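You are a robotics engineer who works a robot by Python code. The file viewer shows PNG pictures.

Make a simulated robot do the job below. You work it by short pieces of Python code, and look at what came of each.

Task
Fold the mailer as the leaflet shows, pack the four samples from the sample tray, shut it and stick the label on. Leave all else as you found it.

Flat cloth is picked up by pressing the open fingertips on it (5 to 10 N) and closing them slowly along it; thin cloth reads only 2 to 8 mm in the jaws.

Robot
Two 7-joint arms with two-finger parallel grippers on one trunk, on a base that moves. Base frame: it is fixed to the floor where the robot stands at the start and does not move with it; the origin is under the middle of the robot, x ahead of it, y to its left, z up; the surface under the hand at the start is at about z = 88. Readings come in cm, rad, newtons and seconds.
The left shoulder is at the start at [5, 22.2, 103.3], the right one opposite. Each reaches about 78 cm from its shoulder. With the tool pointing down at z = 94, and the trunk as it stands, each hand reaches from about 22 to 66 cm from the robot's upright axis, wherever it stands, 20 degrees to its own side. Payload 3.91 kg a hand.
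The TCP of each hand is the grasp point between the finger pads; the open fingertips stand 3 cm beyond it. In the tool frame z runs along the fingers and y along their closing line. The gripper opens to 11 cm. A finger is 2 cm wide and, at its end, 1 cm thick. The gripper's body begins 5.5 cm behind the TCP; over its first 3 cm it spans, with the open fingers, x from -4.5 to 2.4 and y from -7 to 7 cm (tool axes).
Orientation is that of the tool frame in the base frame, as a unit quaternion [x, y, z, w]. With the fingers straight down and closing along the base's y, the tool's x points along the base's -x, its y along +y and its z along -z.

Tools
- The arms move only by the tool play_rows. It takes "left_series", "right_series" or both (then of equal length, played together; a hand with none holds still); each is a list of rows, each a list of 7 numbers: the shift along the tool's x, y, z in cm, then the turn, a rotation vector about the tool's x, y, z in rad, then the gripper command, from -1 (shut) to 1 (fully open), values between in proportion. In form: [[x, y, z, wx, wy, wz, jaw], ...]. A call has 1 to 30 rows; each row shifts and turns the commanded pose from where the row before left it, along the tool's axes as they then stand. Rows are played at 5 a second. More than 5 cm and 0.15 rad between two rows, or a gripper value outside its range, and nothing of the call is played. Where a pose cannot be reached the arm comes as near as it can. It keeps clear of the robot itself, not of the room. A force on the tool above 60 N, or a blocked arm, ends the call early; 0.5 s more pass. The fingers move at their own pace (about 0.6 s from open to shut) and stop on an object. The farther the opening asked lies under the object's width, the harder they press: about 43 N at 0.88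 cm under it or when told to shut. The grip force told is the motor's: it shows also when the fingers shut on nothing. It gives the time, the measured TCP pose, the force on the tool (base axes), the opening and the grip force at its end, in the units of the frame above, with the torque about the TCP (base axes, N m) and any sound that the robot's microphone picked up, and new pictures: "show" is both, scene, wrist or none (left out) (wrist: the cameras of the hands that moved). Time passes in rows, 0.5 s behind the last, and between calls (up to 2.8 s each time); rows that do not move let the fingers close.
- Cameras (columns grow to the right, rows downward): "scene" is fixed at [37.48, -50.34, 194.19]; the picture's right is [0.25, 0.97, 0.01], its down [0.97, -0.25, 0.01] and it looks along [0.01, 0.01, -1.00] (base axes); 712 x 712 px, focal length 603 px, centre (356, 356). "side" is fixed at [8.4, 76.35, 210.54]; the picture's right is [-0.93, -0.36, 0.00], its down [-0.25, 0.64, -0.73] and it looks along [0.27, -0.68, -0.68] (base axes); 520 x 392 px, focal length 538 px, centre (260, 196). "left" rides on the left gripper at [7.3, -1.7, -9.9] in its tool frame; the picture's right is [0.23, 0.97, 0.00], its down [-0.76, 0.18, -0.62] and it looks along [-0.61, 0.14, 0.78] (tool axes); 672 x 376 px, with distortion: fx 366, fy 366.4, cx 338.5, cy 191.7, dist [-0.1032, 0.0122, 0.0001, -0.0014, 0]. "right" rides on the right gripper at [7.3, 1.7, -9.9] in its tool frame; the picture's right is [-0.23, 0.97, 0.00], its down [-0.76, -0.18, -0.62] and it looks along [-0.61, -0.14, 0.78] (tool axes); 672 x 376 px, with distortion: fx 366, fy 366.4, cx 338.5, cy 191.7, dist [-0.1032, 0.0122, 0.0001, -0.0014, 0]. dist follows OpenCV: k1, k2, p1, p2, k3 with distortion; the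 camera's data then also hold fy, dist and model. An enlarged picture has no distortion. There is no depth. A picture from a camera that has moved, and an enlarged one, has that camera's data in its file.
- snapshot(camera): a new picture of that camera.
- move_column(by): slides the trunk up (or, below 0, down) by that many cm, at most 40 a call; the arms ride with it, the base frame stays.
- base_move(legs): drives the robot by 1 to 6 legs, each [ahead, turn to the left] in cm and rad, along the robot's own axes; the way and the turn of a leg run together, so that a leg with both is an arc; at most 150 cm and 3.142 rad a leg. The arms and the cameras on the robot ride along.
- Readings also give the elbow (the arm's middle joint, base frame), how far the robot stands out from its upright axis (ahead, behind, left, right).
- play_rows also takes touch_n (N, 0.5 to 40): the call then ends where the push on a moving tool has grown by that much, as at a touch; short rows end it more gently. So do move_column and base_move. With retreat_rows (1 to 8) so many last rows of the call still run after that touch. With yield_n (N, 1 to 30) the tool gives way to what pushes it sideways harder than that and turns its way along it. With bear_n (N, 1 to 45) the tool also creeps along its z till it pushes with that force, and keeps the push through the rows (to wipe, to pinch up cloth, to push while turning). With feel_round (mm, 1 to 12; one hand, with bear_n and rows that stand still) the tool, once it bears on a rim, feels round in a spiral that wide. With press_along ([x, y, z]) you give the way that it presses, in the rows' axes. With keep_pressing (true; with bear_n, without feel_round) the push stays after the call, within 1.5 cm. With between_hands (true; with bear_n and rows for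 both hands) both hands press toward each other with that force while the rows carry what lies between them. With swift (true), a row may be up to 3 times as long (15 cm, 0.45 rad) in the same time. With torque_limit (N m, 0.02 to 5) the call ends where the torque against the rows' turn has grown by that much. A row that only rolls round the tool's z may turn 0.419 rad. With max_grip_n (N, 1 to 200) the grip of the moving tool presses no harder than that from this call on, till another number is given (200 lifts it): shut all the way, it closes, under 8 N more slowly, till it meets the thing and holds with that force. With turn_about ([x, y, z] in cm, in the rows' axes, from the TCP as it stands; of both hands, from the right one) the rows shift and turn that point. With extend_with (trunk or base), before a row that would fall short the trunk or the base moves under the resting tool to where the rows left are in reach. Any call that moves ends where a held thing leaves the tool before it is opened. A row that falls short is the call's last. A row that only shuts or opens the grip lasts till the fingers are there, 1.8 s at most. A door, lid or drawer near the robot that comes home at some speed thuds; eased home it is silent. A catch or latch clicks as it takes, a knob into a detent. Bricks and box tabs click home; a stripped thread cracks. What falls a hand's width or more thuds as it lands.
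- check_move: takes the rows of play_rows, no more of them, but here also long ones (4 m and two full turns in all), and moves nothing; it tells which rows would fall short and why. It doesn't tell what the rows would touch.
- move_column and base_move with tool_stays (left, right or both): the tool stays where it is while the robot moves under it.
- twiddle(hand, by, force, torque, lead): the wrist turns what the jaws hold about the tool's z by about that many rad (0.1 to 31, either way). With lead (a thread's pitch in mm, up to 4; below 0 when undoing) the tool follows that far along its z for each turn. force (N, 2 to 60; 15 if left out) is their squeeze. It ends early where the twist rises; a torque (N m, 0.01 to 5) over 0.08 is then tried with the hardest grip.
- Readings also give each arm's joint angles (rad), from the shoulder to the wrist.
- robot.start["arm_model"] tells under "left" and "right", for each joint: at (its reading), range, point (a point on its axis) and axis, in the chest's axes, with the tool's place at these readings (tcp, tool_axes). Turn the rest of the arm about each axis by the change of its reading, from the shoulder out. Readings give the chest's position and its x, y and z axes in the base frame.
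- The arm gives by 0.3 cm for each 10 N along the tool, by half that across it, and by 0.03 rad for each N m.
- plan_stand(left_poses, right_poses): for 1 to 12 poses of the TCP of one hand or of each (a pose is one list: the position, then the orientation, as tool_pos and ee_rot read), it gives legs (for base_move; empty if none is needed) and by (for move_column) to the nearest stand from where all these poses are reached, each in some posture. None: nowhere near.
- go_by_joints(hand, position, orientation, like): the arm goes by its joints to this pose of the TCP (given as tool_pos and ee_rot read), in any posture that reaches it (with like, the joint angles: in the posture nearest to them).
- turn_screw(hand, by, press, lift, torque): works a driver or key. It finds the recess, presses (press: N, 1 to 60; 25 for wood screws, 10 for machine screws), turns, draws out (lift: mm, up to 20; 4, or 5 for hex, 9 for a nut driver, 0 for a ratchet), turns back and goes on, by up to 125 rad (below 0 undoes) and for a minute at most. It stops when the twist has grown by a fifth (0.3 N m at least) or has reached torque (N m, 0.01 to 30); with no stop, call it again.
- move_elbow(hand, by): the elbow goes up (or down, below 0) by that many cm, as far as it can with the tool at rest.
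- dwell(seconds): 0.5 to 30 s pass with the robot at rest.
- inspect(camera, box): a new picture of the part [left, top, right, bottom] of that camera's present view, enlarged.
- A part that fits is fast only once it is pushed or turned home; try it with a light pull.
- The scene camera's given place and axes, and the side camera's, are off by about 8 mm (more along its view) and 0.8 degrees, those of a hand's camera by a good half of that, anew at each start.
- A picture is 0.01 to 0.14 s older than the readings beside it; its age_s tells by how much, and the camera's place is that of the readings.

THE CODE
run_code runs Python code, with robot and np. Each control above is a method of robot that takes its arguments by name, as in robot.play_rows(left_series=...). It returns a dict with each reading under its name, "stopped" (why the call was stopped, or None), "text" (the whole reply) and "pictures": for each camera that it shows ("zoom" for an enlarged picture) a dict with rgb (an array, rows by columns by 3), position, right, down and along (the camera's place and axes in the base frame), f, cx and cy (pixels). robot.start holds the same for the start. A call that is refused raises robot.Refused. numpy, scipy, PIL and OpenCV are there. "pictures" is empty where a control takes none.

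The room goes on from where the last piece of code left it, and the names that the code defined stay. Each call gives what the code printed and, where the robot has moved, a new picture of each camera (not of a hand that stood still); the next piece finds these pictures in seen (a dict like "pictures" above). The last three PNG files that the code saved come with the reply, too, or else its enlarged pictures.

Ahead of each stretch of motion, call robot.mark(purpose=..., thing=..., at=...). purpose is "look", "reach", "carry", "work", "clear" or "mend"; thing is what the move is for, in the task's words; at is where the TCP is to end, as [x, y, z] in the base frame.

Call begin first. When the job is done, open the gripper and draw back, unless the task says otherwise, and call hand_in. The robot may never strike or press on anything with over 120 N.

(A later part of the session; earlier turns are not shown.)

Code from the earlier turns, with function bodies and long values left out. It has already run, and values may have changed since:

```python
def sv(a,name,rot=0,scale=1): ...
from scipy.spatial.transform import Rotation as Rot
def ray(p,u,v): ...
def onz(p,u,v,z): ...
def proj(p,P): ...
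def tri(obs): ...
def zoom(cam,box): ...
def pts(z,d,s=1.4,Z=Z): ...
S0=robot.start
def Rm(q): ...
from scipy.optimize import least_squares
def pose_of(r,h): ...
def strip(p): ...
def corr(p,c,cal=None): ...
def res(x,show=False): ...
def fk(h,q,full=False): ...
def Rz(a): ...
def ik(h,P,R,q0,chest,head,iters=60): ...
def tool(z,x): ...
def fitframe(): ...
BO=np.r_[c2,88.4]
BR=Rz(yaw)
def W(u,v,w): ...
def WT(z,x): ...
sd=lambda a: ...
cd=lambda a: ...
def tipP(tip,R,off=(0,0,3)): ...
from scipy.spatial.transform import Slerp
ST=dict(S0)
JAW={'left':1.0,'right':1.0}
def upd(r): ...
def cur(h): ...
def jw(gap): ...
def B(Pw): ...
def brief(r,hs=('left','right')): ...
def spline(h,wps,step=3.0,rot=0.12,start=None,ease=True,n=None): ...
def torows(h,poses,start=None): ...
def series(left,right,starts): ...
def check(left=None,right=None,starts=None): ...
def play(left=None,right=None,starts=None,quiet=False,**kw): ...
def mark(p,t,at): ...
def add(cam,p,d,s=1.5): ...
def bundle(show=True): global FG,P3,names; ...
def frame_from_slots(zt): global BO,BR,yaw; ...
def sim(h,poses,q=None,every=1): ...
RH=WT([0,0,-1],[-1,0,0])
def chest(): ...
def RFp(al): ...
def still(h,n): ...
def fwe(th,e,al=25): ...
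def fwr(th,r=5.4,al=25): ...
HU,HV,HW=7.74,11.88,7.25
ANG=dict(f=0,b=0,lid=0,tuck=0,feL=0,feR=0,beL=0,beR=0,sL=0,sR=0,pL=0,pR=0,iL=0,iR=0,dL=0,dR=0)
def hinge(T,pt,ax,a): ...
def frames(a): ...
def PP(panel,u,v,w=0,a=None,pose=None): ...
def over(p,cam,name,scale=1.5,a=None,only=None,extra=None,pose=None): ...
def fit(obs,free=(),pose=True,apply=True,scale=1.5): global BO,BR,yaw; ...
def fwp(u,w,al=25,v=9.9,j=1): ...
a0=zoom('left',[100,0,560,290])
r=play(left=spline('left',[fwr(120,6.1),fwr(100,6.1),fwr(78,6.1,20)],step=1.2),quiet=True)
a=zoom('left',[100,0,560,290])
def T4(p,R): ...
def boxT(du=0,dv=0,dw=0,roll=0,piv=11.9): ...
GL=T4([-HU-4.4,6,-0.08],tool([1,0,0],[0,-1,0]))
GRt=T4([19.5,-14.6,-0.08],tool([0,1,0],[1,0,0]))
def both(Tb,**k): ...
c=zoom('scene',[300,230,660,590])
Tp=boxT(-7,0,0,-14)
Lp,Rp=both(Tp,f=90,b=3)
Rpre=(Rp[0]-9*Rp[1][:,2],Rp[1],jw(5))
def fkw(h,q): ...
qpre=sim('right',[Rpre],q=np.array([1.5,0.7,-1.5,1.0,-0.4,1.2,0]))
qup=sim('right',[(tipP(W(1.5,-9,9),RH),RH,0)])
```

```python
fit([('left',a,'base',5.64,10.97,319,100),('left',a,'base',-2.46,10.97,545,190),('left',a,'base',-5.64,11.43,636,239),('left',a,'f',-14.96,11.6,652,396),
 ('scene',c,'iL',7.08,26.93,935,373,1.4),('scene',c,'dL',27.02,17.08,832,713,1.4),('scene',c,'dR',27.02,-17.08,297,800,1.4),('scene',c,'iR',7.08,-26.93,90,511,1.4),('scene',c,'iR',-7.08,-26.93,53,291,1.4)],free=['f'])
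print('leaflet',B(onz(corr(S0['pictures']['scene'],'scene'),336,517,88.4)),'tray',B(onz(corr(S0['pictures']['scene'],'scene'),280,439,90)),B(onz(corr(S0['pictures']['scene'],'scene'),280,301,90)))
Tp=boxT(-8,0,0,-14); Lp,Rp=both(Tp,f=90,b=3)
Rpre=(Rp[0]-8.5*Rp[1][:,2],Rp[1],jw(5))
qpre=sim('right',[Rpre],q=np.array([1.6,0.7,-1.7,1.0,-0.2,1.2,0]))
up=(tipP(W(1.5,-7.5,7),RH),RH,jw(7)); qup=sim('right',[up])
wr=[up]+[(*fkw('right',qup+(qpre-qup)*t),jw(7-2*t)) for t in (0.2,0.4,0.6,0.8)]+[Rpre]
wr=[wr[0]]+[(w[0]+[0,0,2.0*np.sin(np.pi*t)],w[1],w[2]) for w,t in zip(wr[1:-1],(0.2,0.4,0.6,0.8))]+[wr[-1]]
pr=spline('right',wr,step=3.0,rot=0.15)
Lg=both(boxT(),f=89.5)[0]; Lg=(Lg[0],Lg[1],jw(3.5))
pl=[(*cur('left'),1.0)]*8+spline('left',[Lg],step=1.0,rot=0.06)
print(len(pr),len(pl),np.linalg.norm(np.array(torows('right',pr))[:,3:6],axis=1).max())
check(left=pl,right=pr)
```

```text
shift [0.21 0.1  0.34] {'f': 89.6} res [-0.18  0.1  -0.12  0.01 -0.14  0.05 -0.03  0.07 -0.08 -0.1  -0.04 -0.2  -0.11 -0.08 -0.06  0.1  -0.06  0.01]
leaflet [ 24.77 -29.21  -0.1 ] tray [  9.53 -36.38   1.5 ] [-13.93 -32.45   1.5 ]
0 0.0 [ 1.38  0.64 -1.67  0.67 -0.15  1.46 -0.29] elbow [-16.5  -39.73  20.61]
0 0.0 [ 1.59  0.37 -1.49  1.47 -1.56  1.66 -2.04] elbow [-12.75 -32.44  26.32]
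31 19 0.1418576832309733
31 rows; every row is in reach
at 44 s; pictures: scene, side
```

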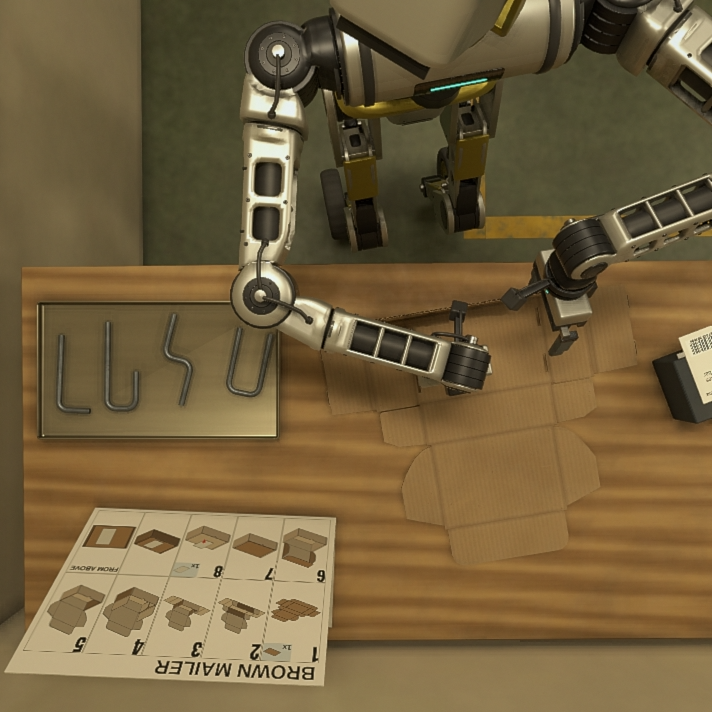

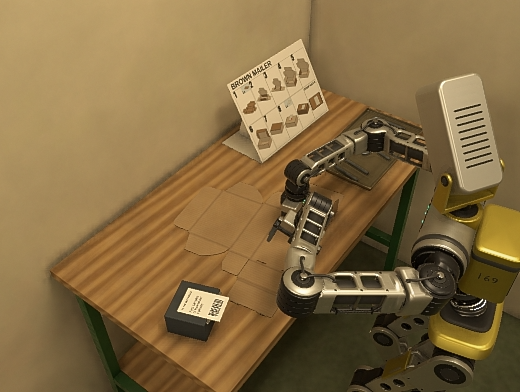

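```python
pr=spline('right',wr,step=3.0,rot=0.15,n=30)
mark('reach','mailer front wall and lid flap',Rpre[0])
r=play(left=pl,right=pr)
for h,w in(('left',Lg),('right',Rpre)): print(h,'err',BR.T@(cur(h)[0]-w[0]),Rot.from_matrix(w[1].T@cur(h)[1]).as_rotvec()*57.3,B(ST[h+'_elbow']))
a=zoom('left',[100,0,560,290]); over(a,'left','a.png',only=['base','f','feL','sL'])
```

```text
t 50.8 stopped: None
  left tcp [ 34.54 -22.67  92.73] tip(box) [-7.91  6.11  1.23] z [ 0. -0. -1.] F(box) [ 0.26 -0.58  0.6 ] gap 3.5 gf 0.1 q [ 1.65  0.51 -1.74  1.92 -1.55  1.42 -0.19]
  right tcp [ 51.3  -52.27  95.8 ] tip(box) [ 11.56 -18.83   6.59] z [-0.01  0.97 -0.24] F(box) [-0.27  0.68 -0.1 ] gap 5.04 gf 0.1 q [ 1.2   0.58 -1.18  0.6  -0.56  1.55 -0.2 ]
  > left joints allow a turn about the tool's z of: [2.793, -3.142]
  > right joints allow a turn about the tool's z of: [3.316, -2.793]
left err [-0.14  0.12 -0.09] [-0.33  0.15 -0.06] [-15.22  33.69  27.25]
right err [ 0.11  0.15 -1.68] [ 0.39 -0.76  0.45] [-16.37 -38.39  16.8 ]
at 51 s; pictures: scene, right, left, side, a.png
```

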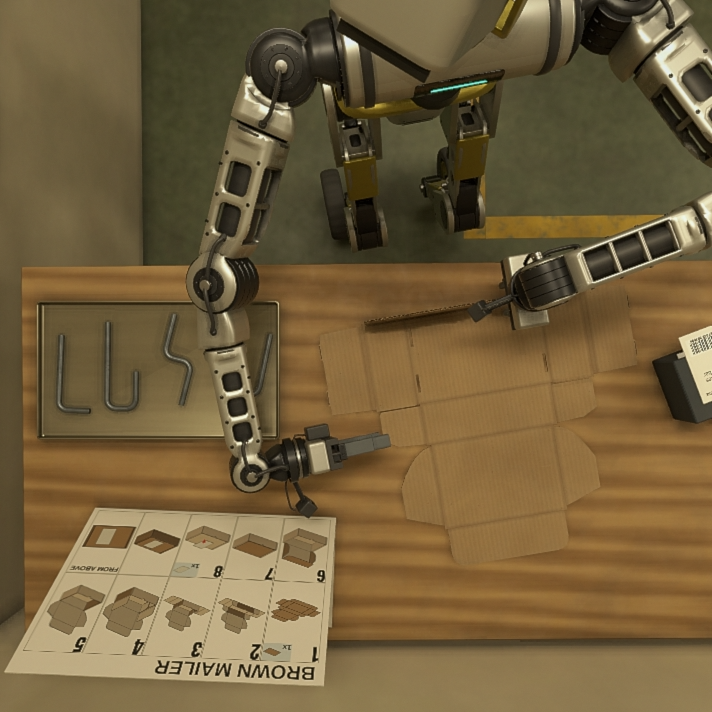

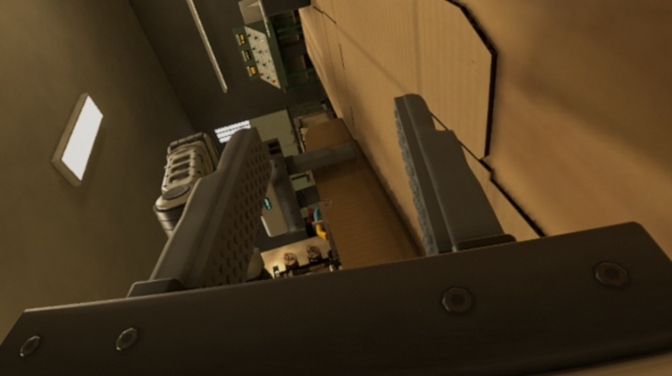

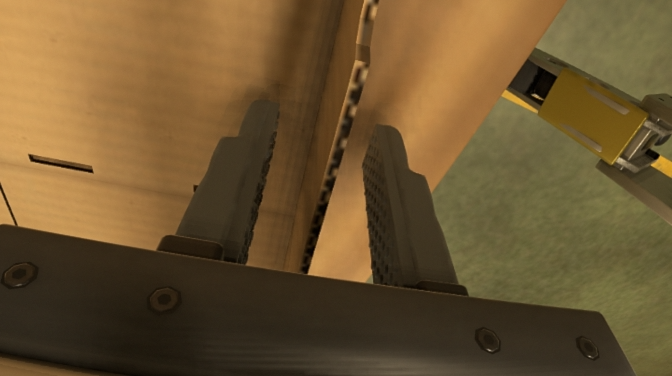

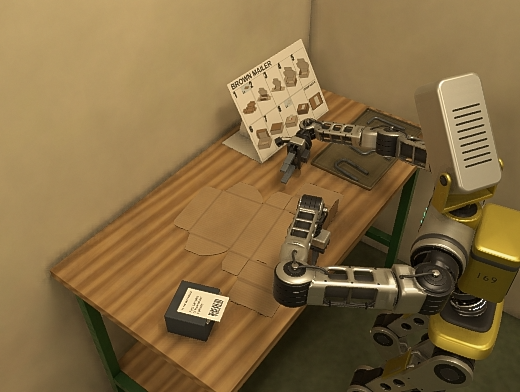

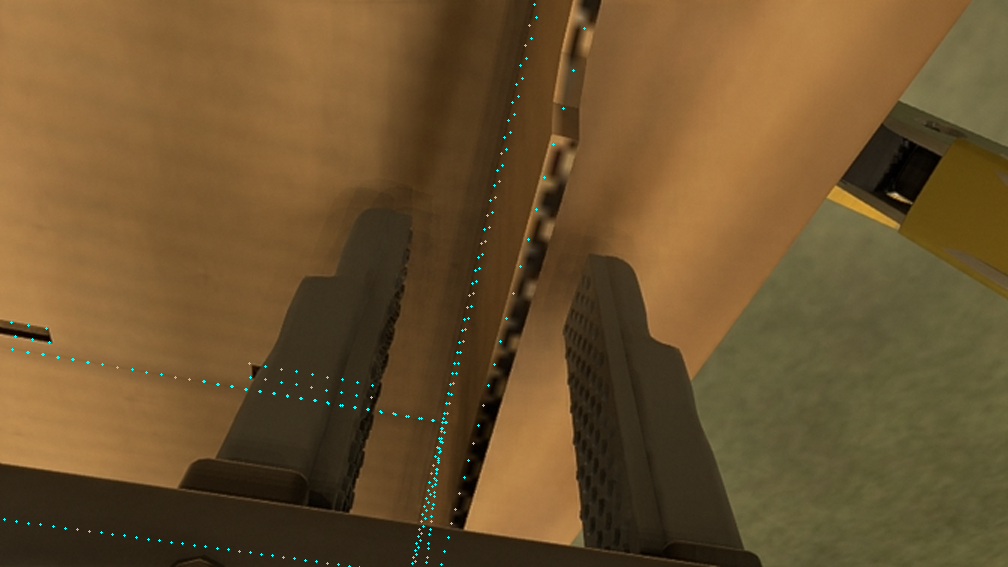

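```python
mark('reach','mailer front wall',cur('left')[0])
r=upd(robot.play_rows(left_series=[[0,0,0,0,0,0,-1]]*2)); JAW['left']=-1; brief(r,['left'])
GLm=np.linalg.inv(T4(BO,BR)@frames(dict(ANG,f=90))['f'])@T4(*cur('left')); print(GLm)
GL=GLm.copy()
mark('carry','mailer',both(Tp,f=90)[0][0])
wl=[both(boxT(-1,0,0.3,-1),f=90)[0],both(boxT(-6,0,0.3,-5),f=90)[0],both(Tp,f=90)[0]]
pl=spline('left',wl,step=1.2,rot=0.035)
pr=spline('right',[Rpre],step=0.4)
r=play(left=pl,right=pr)
```

```text
t 51.6 stopped: None
  left tcp [ 34.55 -22.68  92.76] tip(box) [-7.89  6.1   1.26] z [ 0. -0. -1.] F(box) [ 0.29 -0.88  0.2 ] gap 0.22 gf 43.3 q [ 1.65  0.51 -1.74  1.92 -1.55  1.42 -0.19]
  > left joints allow a turn about the tool's z of: [2.793, -3.142]
[[ -0.     0.     1.   -12.08]
 [ -1.     0.    -0.     6.11]
 [ -0.    -1.     0.    -0.24]
 [  0.     0.     0.     1.  ]]
t 54.6 stopped: None
  left tcp [ 26.73 -20.66  94.21] tip(box) [-15.87   6.7    2.79] z [ 0.   -0.22 -0.97] F(box) [ 0.56 -1.65  5.7 ] gap 0.22 gf 42.2 q [ 1.62  0.78 -1.65  2.31 -1.56  1.29 -0.06]
  right tcp [ 51.16 -52.53  97.62] tip(box) [ 11.48 -19.1    8.39] z [-0.    0.97 -0.24] F(box) [-0.27  0.68 -0.5 ] gap 5.04 gf 0.1 q [ 1.23  0.64 -1.19  0.71 -0.55  1.5  -0.14]
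  > left joints allow a turn about the tool's z of: [2.793, -2.967]
  > right joints allow a turn about the tool's z of: [3.316, -2.967]
at 55 s; pictures: scene, right, left, side
```

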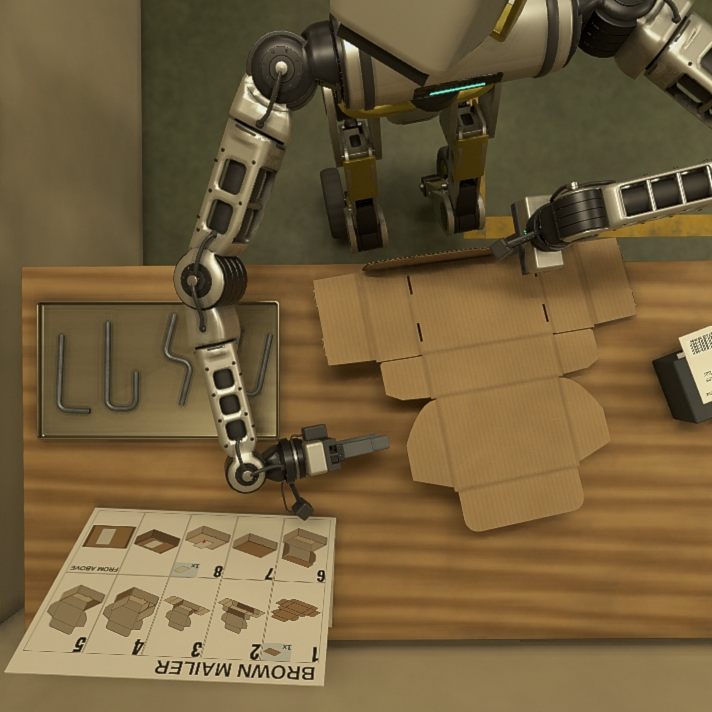

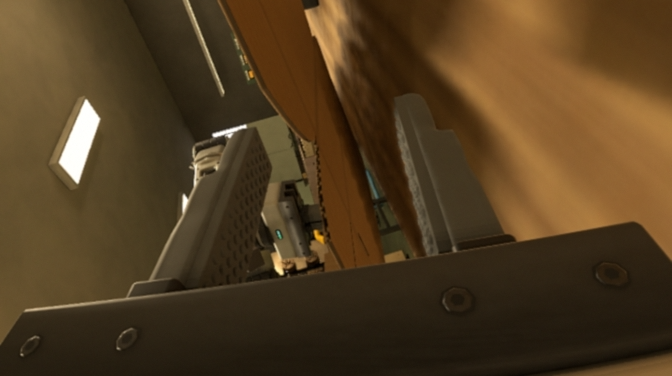

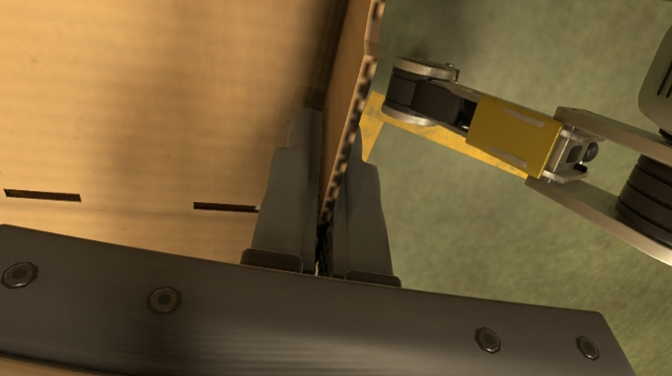

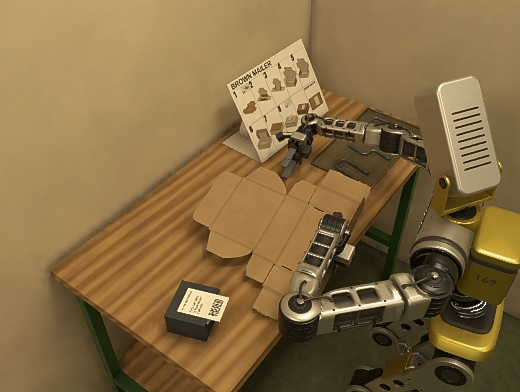

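```python
GL[2,3]=-0.08
def baseFromL(a=None):
    T=T4(*cur('left'))@np.linalg.inv(GL)@np.linalg.inv(frames(a or ANG)['f']); return (T[:3,3],T[:3,:3])
ANG.update(f=90,b=3,sL=13,dL=8,beL=8,feL=0)
c=zoom('scene',[300,200,660,560]); over(c,'scene','a.png',1.4,pose=baseFromL())
s=zoom('side',[180,150,380,340]); over(s,'side','b.png',2,pose=baseFromL())
rr=zoom('right',[150,0,480,280]); over(rr,'right','c.png',1.5,pose=baseFromL(),only=['dR','beR','sR','iR'])
```

```text
at 55 s; pictures: a.png, b.png, c.png
```

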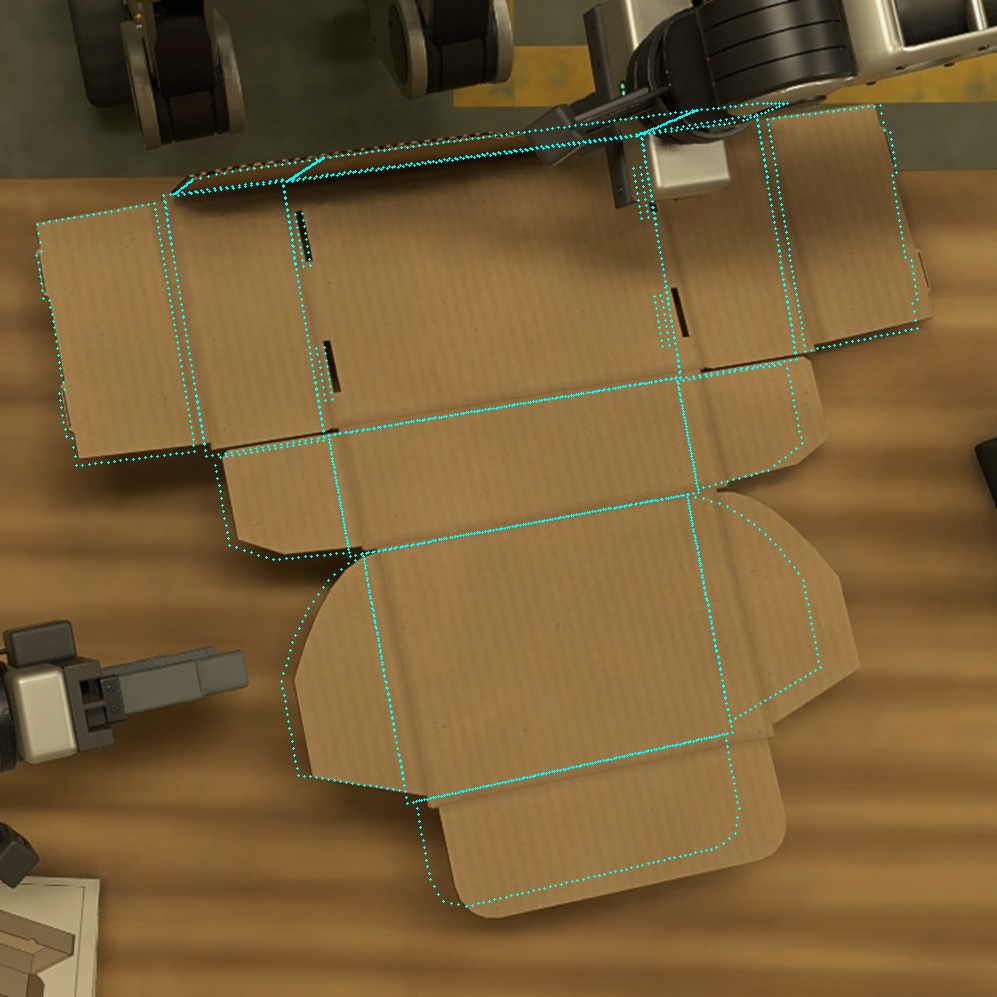

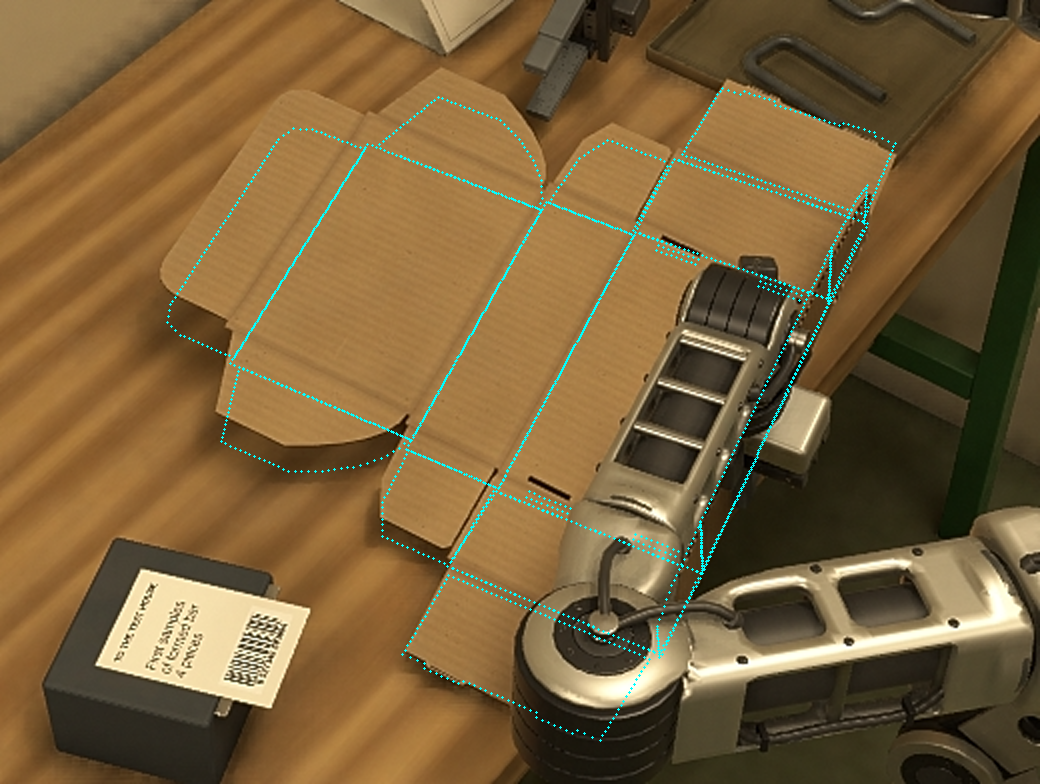

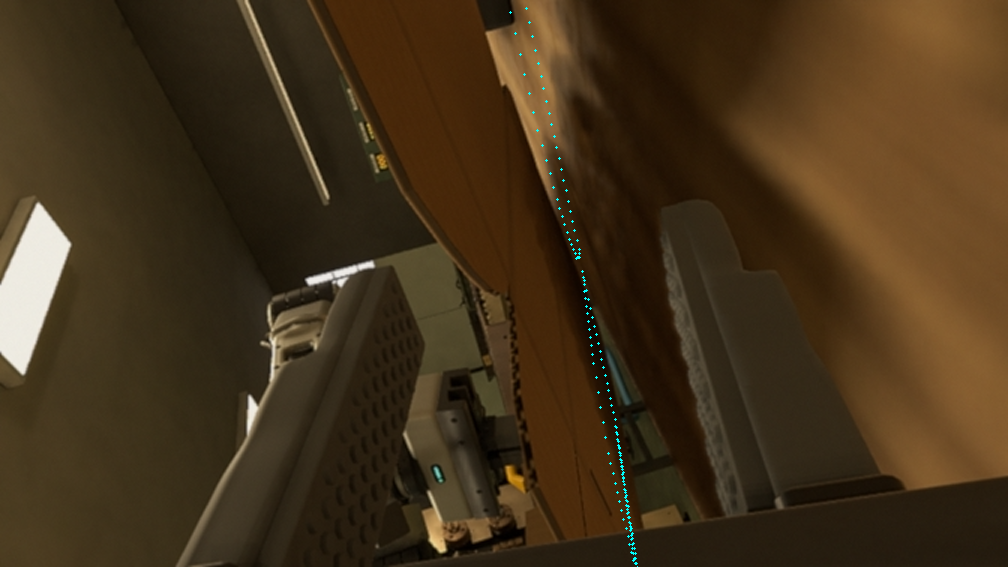

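```python
def fit6(obs,free,pose0,wp=0.01,wr=0.01,scale=1.5,apply=True):
    def unpack(x):
        a=dict(ANG); a.update(zip(free,x[6:])); return a,(pose0[0]+pose0[1]@x[:3],pose0[1]@Rot.from_rotvec(np.radians(x[3:6])).as_matrix())
    def res(x):
        a,ps=unpack(x); r=[]; F=frames(a)
        for o in obs:
            cam,p,pan,u,v,px,py=o[:7]; s=o[7] if len(o)>7 else scale
            c=corr(p,cam); X=ps[0]+ps[1]@(F[pan]@np.array([u,v,0,1.]))[:3]
            r+=list((proj(c,X)[0]-np.array([px,py])/s)/p['f']*np.linalg.norm(X-c['position']))
        return np.r_[r,x[:3]*wp,x[3:6]*wr,(x[6:]-[ANG[k] for k in free])*1e-3]
    s=least_squares(res,np.r_[np.zeros(6),[ANG[k] for k in free]]); a,ps=unpack(s.x)
    print('shift',s.x[:6],{k:round(float(a[k]),1) for k in free},'rms',np.sqrt(np.mean(s.fun[:2*len(obs)]**2)).round(2),'max',np.abs(s.fun[:2*len(obs)]).max().round(2))
    if apply: ANG.update(a)
    return ps
obs=[('scene',c,*o,1.4) for o in [('iL',7.08,26.93,933,317),('iL',-7.08,26.93,882,104),('dL',27.02,17.08,860,667),('dL',21.52,17.08,839,575),('dR',27.02,-17.08,312,775),('dR',21.52,-17.08,294,682),('iR',7.08,-26.93,77,457),('iR',-7.08,-26.93,38,223),('lid',29.97,10.78,773,737),('lid',29.97,-10.78,429,808),('beR',13.15,-18.76,238,539),('beR',14.43,-16.3,284,555),('beL',13.15,18.76,828,437),('base',5.64,11.43,689,336),('base',2.46,10.97,671,289),('base',5.64,-11.43,334,392),('base',-5.64,-11.43,296,212)]]
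obs+=[('side',s,*o,2) for o in [('iL',7.08,26.93,404,653),('dL',27.02,17.08,216,411),('dL',21.52,17.08,287,445),('dR',27.02,-17.08,440,68),('iR',7.08,-26.93,726,80),('iR',-7.08,-26.93,896,149),('lid',29.97,10.78,226,324),('beR',13.15,-18.76,612,123),('base',5.64,10.97,530,476),('base',2.46,11.43,570,500)]]
ps=fit6(obs,['b','lid','sL','sR','dL','dR','beL','beR','pL'],baseFromL())
T=np.linalg.inv(T4(*ps))@T4(*cur('left')); print('left tool in base',T[:3,3],T[:3,2],T[:3,1])
over(rr,'right','c.png',1.5,pose=ps,only=['dR','beR','sR','iR'])
print(B(PP('dR',19.5,-14.6,-0.1,pose=ps)),BR.T@ps[1]@frames(ANG)['dR'][:3,:3])
```

```text
shift [-0.24  0.03  1.37  2.47 -7.23 -0.26] {'b': 4.9, 'lid': -4.5, 'sL': 5.3, 'sR': 0.2, 'dL': 0.6, 'dR': -0.3, 'beL': -1.3, 'beR': -0.5, 'pL': -0.6} rms 0.08 max 0.19
left tool in base [-7.12  6.19  3.55] [-0.12 -0.05 -0.99] [-0.99 -0.    0.12]
[ 10.73 -13.2    9.81] [[ 0.99  0.01 -0.13]
 [ 0.02  0.98  0.17]
 [ 0.13 -0.17  0.98]]
at 55 s; pictures: c.png
```

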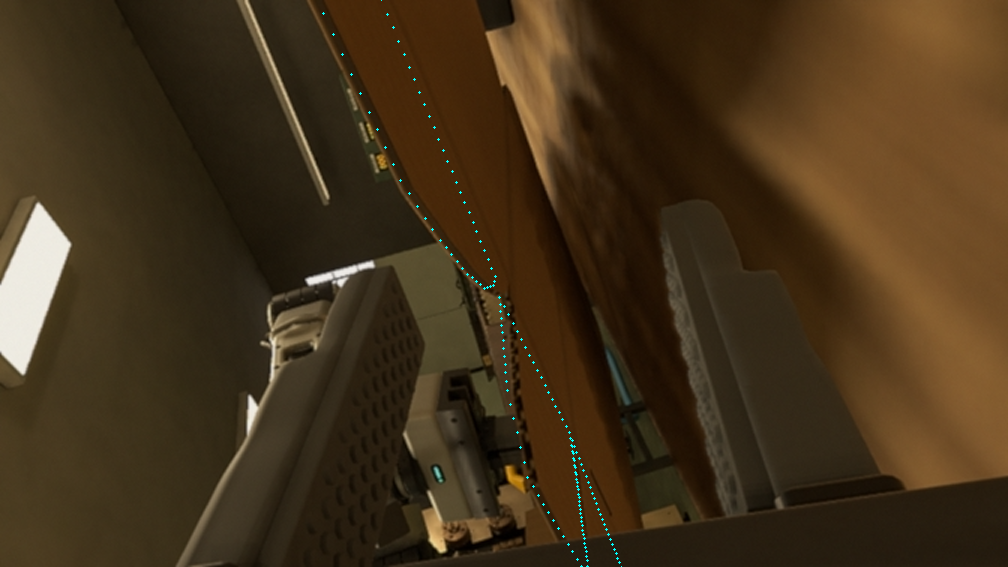

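```python
for n,u,v in (('iL',-7.08,26.93),('iL',-2.5,26.93),('iL',7.08,26.93),('sL',-7.79,19.2),('sL',-3,19.2),('sL',7.79,19.2),('base',-7.74,11.9),('base',7.74,11.9),('beL',13.15,18.76),('dL',27,17.08),('feL',-8.36,18.76)):
    print(n,u,v,B(PP(n,u,v,-0.22,pose=ps)))
print(ST['left_ft_torque'],ST['left_contact_force'])
a=zoom('left',[0,0,672,376]); over(a,'left','a.png',1.5,pose=ps,only=['base','f','sL'])
```

```text
iL -7.08 26.93 [-15.38  27.3   -0.39]
iL -2.5 26.93 [-10.84  27.37   0.19]
iL 7.08 26.93 [-1.33 27.52  1.39]
sL -7.79 19.2 [-16.06  19.6    0.28]
sL -3 19.2 [-11.31  19.67   0.89]
sL 7.79 19.2 [-0.6  19.84  2.24]
base -7.74 11.9 [-15.98  12.32   0.93]
base 7.74 11.9 [-0.62 12.55  2.87]
beL 13.15 18.76 [ 4.76 19.43  2.61]
dL 27 17.08 [18.4  18.09  5.11]
feL -8.36 18.76 [-16.16  19.2    0.43]
[0.85, -0.25, -0.1] [0.4, -1.7, 5.7]
at 55 s; pictures: a.png
```

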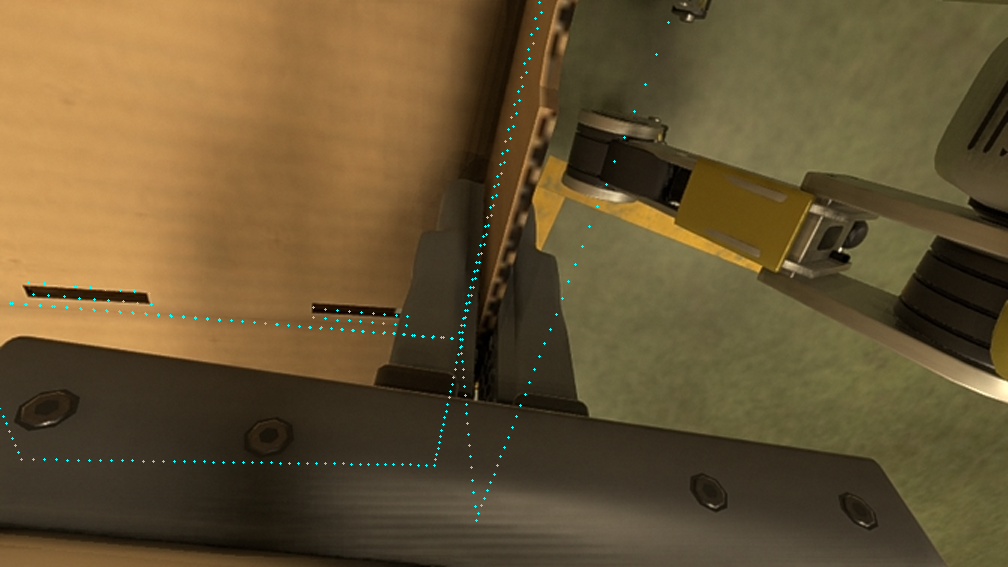

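```python
obs2=obs+[('left',a,'base',5.64,10.97,23,285),('left',a,'base',2.46,10.97,147,292),('left',a,'base',2.46,11.43,151,304),('left',a,'base',-2.46,10.97,312,303),('left',a,'f',-14.96,1.07,539,108)]*3+[('right',rr,'dR',15.2,-10.78,507,294),('right',rr,'dR',21.52,-17.08,330,35)][:1]*2
ANG['f']=97
ps=fit6(obs2,['f','b','lid','sL','sR','dL','dR','beL','beR','pL'],ps,wp=0.001,wr=0.001)
print(np.linalg.inv(T4(*ps)@frames(ANG)['f'])@T4(*cur('left')))
print(B(PP('dR',19.5,-14.6,-0.1,pose=ps)),BR.T@ps[1]@frames(ANG)['dR'][:3,:3])
for n,u,v in (('iL',-2.5,26.93),('sL',-3,19.2)): print(n,u,v,B(PP(n,u,v,-0.22,pose=ps)))
over(a,'left','a.png',1.5,pose=ps,only=['base','f','sL']);over(rr,'right','c.png',1.5,pose=ps,only=['dR','beR','sR','iR'])
```

```text
shift [-0.02 -0.02  0.12 -0.62 -1.24 -0.1 ] {'f': 101.2, 'b': -1.4, 'lid': 2.5, 'sL': 5.9, 'sR': -1.5, 'dL': 2.9, 'dR': -2.3, 'beL': 2.5, 'beR': -0.4, 'pL': -0.6} rms 0.13 max 0.65
[[ -0.04   0.05   1.   -11.54]
 [ -1.    -0.    -0.04   6.16]
 [  0.    -1.     0.05  -0.11]
 [  0.     0.     0.     1.  ]]
[ 10.73 -13.29   9.64] [[ 0.99  0.   -0.17]
 [ 0.02  0.99  0.15]
 [ 0.16 -0.15  0.97]]
iL -2.5 26.93 [-10.83  27.34   0.13]
sL -3 19.2 [-11.3   19.64   0.82]
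at 55 s; pictures: a.png, c.png
```

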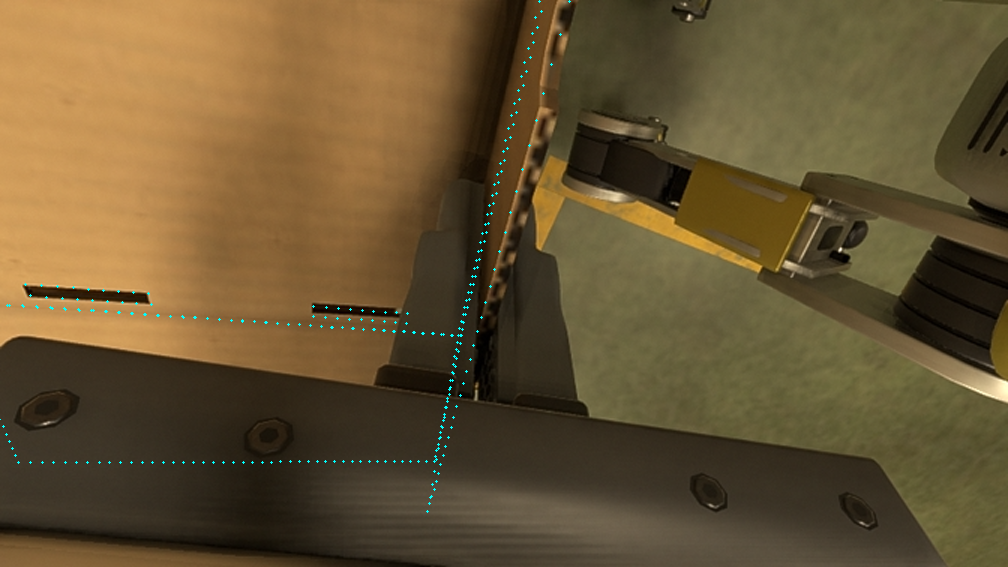

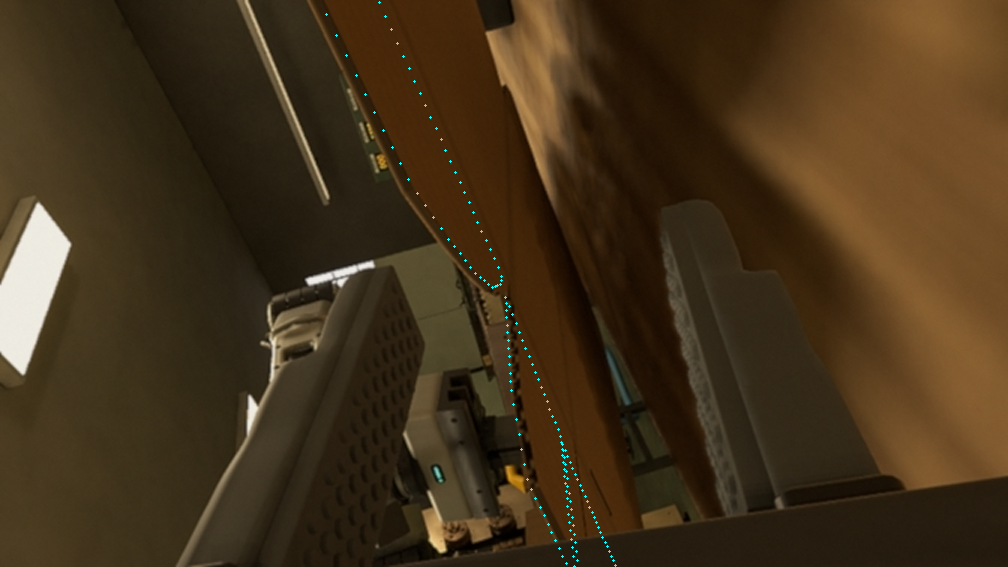

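```python
ANG.update(f=99,b=0,lid=0.5,beR=0,dR=0,dL=0,beL=0,sR=0,pL=0)
ps=fit6(obs2,['sL'],ps,wp=0.001,wr=0.001)
psi=20
GRt=T4([14.0,-16.0,-0.11],tool([-sd(psi),cd(psi),0],[1,0,0]))
def both(Tb,**k):
    a=dict(ANG);a.update(k);F=frames(a)
    L=Tb@F['f']@GL; R=Tb@F['beR']@GRt
    return (L[:3,3],L[:3,:3],-1),(R[:3,3],R[:3,:3],-1)
Tb0=T4(*ps); GL=np.linalg.inv(Tb0@frames(ANG)['f'])@T4(*cur('left')); print(GL)
def body(w,gap=0):
    hw=max(5.9,gap/2+1.6)
    pts=[(x,y,z) for x in(-2.4,2.4) for y in(-hw,hw) for z in(-5.5,-11)]+[(-4.5,y,z) for y in(-2,2) for z in(-5.5,-9)]+[(x,y,2.8) for x in(-1,1) for y in(-gap/2-1,gap/2+1)]+[(8.9,y,z) for y in(-3.4,3.4) for z in(-8.2,-11.6)]+[(4.5*cd(t),4.5*sd(t),-19) for t in range(0,360,45)]
    return np.array([B(w[0]+w[1]@np.array(p)) for p in pts])
def blend(T0,T1,t):
    return T4(T0[:3,3]*(1-t)+T1[:3,3]*t,Slerp([0,1],Rot.from_matrix([T0[:3,:3],T1[:3,:3]]))(t).as_matrix())
Tb1=boxT(-5,0,2.5,0)
def foldstate(b):
    t=np.clip(b/75,0,1); t=t*t*(3-2*t)*0.5+0.5*t
    return blend(Tb0,Tb1,t),dict(b=b,f=np.interp(b,[0,60,100,137],[99,90,86,76]))
seq=[both(foldstate(b)[0],**foldstate(b)[1]) for b in (0,15,30,45,60,75,90,105,120,137)]
Rg=seq[0][1]; Rpre=(Rg[0]-6.5*Rg[1][:,2],Rg[1],jw(5))
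print(B(Rg[0]),BR.T@Rg[1][:,2])
q=sim('right',[Rpre]+[s[1] for s in seq]); sim('left',[s[0] for s in seq],every=3)
print([round(body(s[1])[:,2].min(),1) for s in seq], body(Rpre,5).max(0),body(Rpre,5).min(0))
```

```text
shift [ 0.02  0.03 -0.12  0.49 -0.03 -0.03] {'sL': 5.1} rms 0.14 max 0.68
[[ -0.05   0.01   1.   -11.6 ]
 [ -1.    -0.    -0.05   6.16]
 [  0.    -1.     0.01   0.01]
 [  0.     0.     0.     1.  ]]
[  5.29 -14.75   9.09] [-0.33  0.92 -0.22]
0 0.0 [ 1.3   0.51 -1.22  0.53 -0.57  1.87 -0.26] elbow [-14.92 -36.49  18.2 ]
1 0.0 [ 1.2   0.58 -1.22  0.89 -0.55  1.61 -0.17] elbow [-16.5  -38.36  16.2 ]
2 0.0 [ 1.21  0.6  -1.19  0.93 -0.61  1.59 -0.36] elbow [-16.62 -38.78  16.57]
3 0.0 [ 1.2   0.62 -1.16  0.98 -0.66  1.55 -0.56] elbow [-17.05 -39.38  16.42]
4 0.0 [ 1.16  0.66 -1.12  1.04 -0.7   1.49 -0.76] elbow [-17.89 -40.36  15.89]
5 0.0 [ 1.11  0.71 -1.07  1.14 -0.73  1.41 -0.96] elbow [-19.25 -41.74  15.13]
6 0.0 [ 1.04  0.78 -1.02  1.28 -0.76  1.29 -1.15] elbow [-21.14 -43.47  14.38]
7 0.0 [ 0.95  0.88 -0.96  1.47 -0.81  1.15 -1.33] elbow [-23.59 -45.54  14.03]
8 0.0 [ 0.85  0.96 -0.9   1.63 -0.84  1.   -1.54] elbow [-26.11 -47.15  13.57]
9 0.0 [ 0.72  1.01 -0.83  1.76 -0.85  0.87 -1.79] elbow [-28.6  -48.28  12.92]
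10 0.0 [ 0.54  1.04 -0.72  1.85 -0.83  0.74 -2.14] elbow [-31.22 -48.86  11.68]
0 0.0 [ 1.62  0.78 -1.65  2.31 -1.56  1.29 -0.07] elbow [-19.67  40.23  25.88]
3 0.0 [ 1.67  0.66 -1.67  2.22 -1.56  1.38 -0.03] elbow [-17.57  37.45  27.06]
6 0.0 [ 1.7   0.59 -1.68  2.17 -1.58  1.43 -0.  ] elbow [-16.5   35.67  27.84]
9 0.0 [ 1.72  0.58 -1.73  2.32 -1.79  1.43  0.17] elbow [-16.51  35.56  28.45]
[np.float64(4.4), np.float64(5.0), np.float64(5.3), np.float64(5.4), np.float64(5.8), np.float64(5.7), np.float64(6.3), np.float64(5.7), np.float64(4.6), np.float64(2.1)] [ 20.05 -17.16  19.08] [  4.75 -39.86   5.81]
at 55 s; pictures: none, as the robot has not moved
```

```python
mark('reach','mailer back wall',Rg[0])
w1=(Rg[0]-5*Rg[1][:,2]+0.8*Rg[1][:,0],Slerp([0,1],Rot.from_matrix([cur('right')[1],Rg[1]]))(0.75).as_matrix(),jw(5))
r=play(right=spline('right',[w1,(Rg[0],Rg[1],jw(3))],step=1.3,rot=0.07),touch_n=5)
print(BR.T@(cur('right')[0]-Rg[0]))
rr=zoom('right',[150,0,480,280]); over(rr,'right','c.png',1.5,pose=ps,only=['dR','beR'])
c=zoom('scene',[320,320,480,480]); over(c,'scene','a.png',1.2,pose=ps)
```

```text
t 59.3 stopped: None
  right tcp [ 45.76 -44.76  97.39] tip(box) [  4.39 -12.04   8.21] z [-0.33  0.92 -0.23] F(box) [-0.42  0.16  0.7 ] gap 3.03 gf 0.1 q [ 1.2   0.58 -1.21  0.89 -0.57  1.61 -0.17]
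  > right joints allow a turn about the tool's z of: [3.491, -2.967]
[ 0.08 -0.05 -0.2 ]
at 59 s; pictures: scene, right, side, c.png, a.png
```

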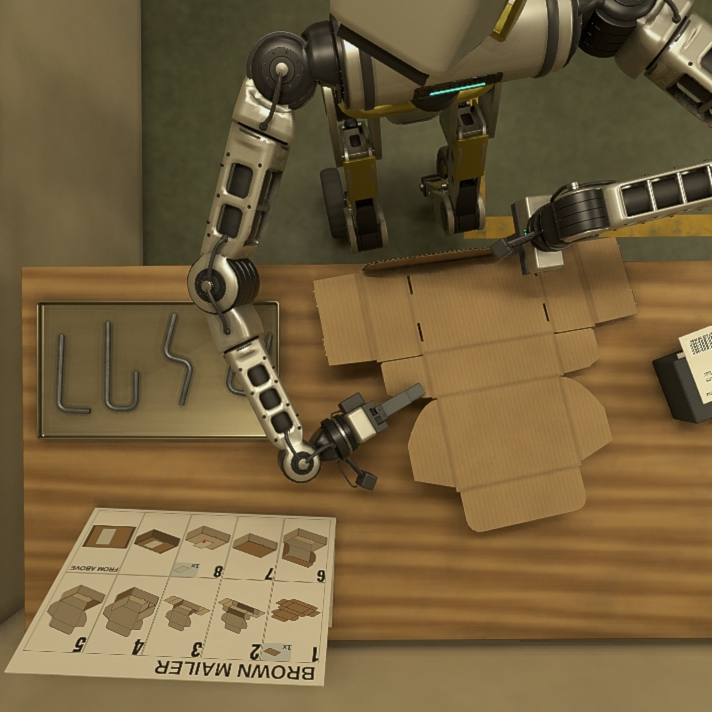

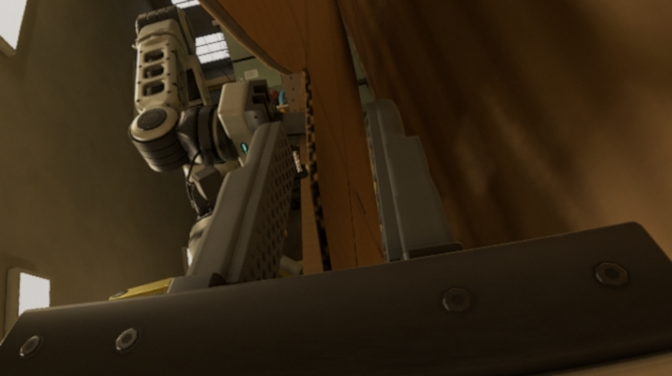

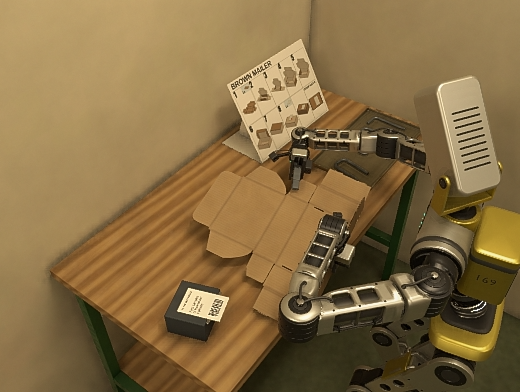

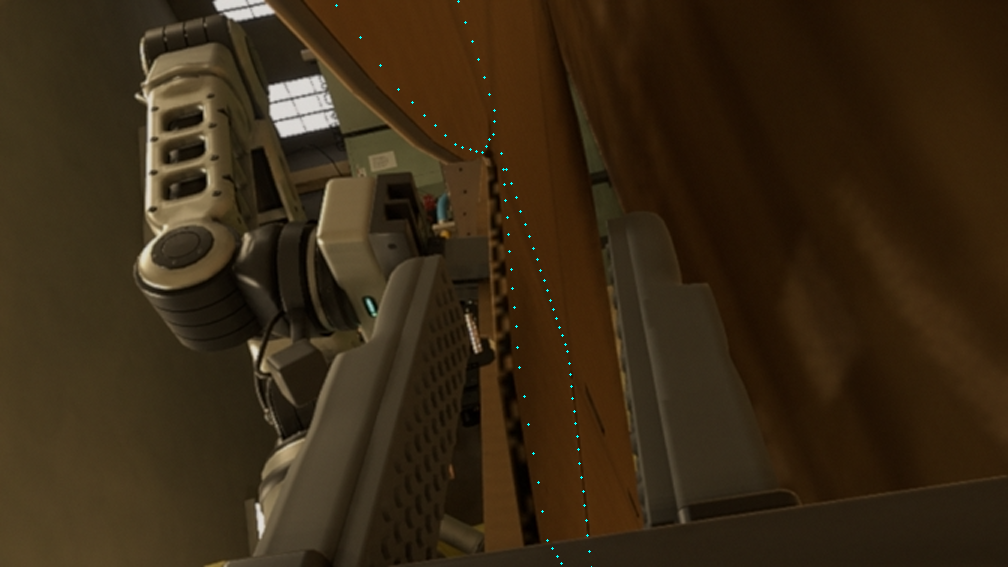

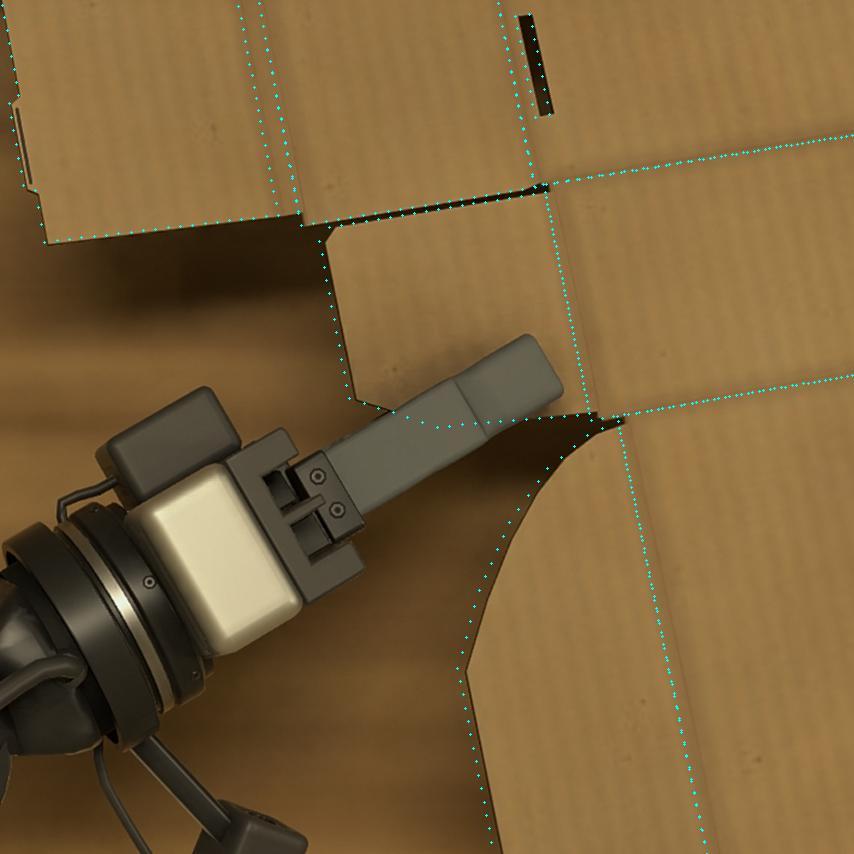

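```python
r=upd(robot.play_rows(right_series=[[0,0,0,0,0,0,-1]]*2)); JAW['right']=-1; brief(r)
G=np.linalg.inv(Tb0@frames(ANG)['beR'])@T4(*cur('right')); print(G)
GRt=G.copy(); GRt[2,3]=-0.11
GL[2,3]=-0.11
def foldrows(bs):
    S=[both(foldstate(b)[0],**foldstate(b)[1]) for b in bs]; return [s[0] for s in S],[s[1] for s in S]
pl,pr=foldrows([1,3,6,9,13,17,21,25,30,35,40,45,50,54,57,60])
mark('work','mailer back wall',pr[-1][0])
r=play(left=pl,right=pr,touch_n=18)
print(r['left_ft_torque'],r['right_ft_torque'])
Tb,aa=foldstate(60); ANG.update(aa,sL=0)
s=zoom('side',[180,140,380,340]); over(s,'side','b.png',2,pose=(Tb[:3,3],Tb[:3,:3]))
```

```text
t 60.1 stopped: None
  left tcp [ 26.69 -20.67  94.19] tip(box) [-15.9    6.68   2.77] z [ 0.01 -0.23 -0.97] F(box) [ 0.52 -0.15  4.7 ] gap 0.22 gf 43.2 q [ 1.62  0.78 -1.65  2.31 -1.56  1.28 -0.07]
  right tcp [ 45.75 -44.77  97.4 ] tip(box) [  4.38 -12.05   8.22] z [-0.33  0.92 -0.23] F(box) [ 0.37 -0.67 -1.  ] gap 0.21 gf 43.2 q [ 1.2   0.58 -1.21  0.89 -0.57  1.61 -0.17]
  > right joints allow a turn about the tool's z of: [3.491, -2.967]
[[  0.94   0.    -0.34  14.04]
 [  0.34  -0.01   0.94 -16.02]
 [ -0.    -1.    -0.01  -0.32]
 [  0.     0.     0.     1.  ]]
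t 63.9 stopped: None
  left tcp [ 29.15 -21.77  94.47] tip(box) [-13.28   6.26   2.98] z [ 0.03 -0.08 -1.  ] F(box) [ 1.21 -1.09 -1.5 ] gap 0.22 gf 42.8 q [ 1.68  0.62 -1.69  2.18 -1.55  1.39 -0.02]
  right tcp [ 45.6  -45.56  97.27] tip(box) [  4.78 -12.82   7.78] z [-0.17  0.93 -0.33] F(box) [-0.45  0.46  1.5 ] gap 0.23 gf 43.2 q [ 1.09  0.7  -1.04  1.14 -0.75  1.41 -0.94]
  > left joints allow a turn about the tool's z of: [2.967, -2.967]
  > right joints allow a turn about the tool's z of: [4.538, -2.094]
[0.57, -0.07, -0.13] [-0.21, 0.41, 0.22]
at 64 s; pictures: scene, right, left, side, b.png
```

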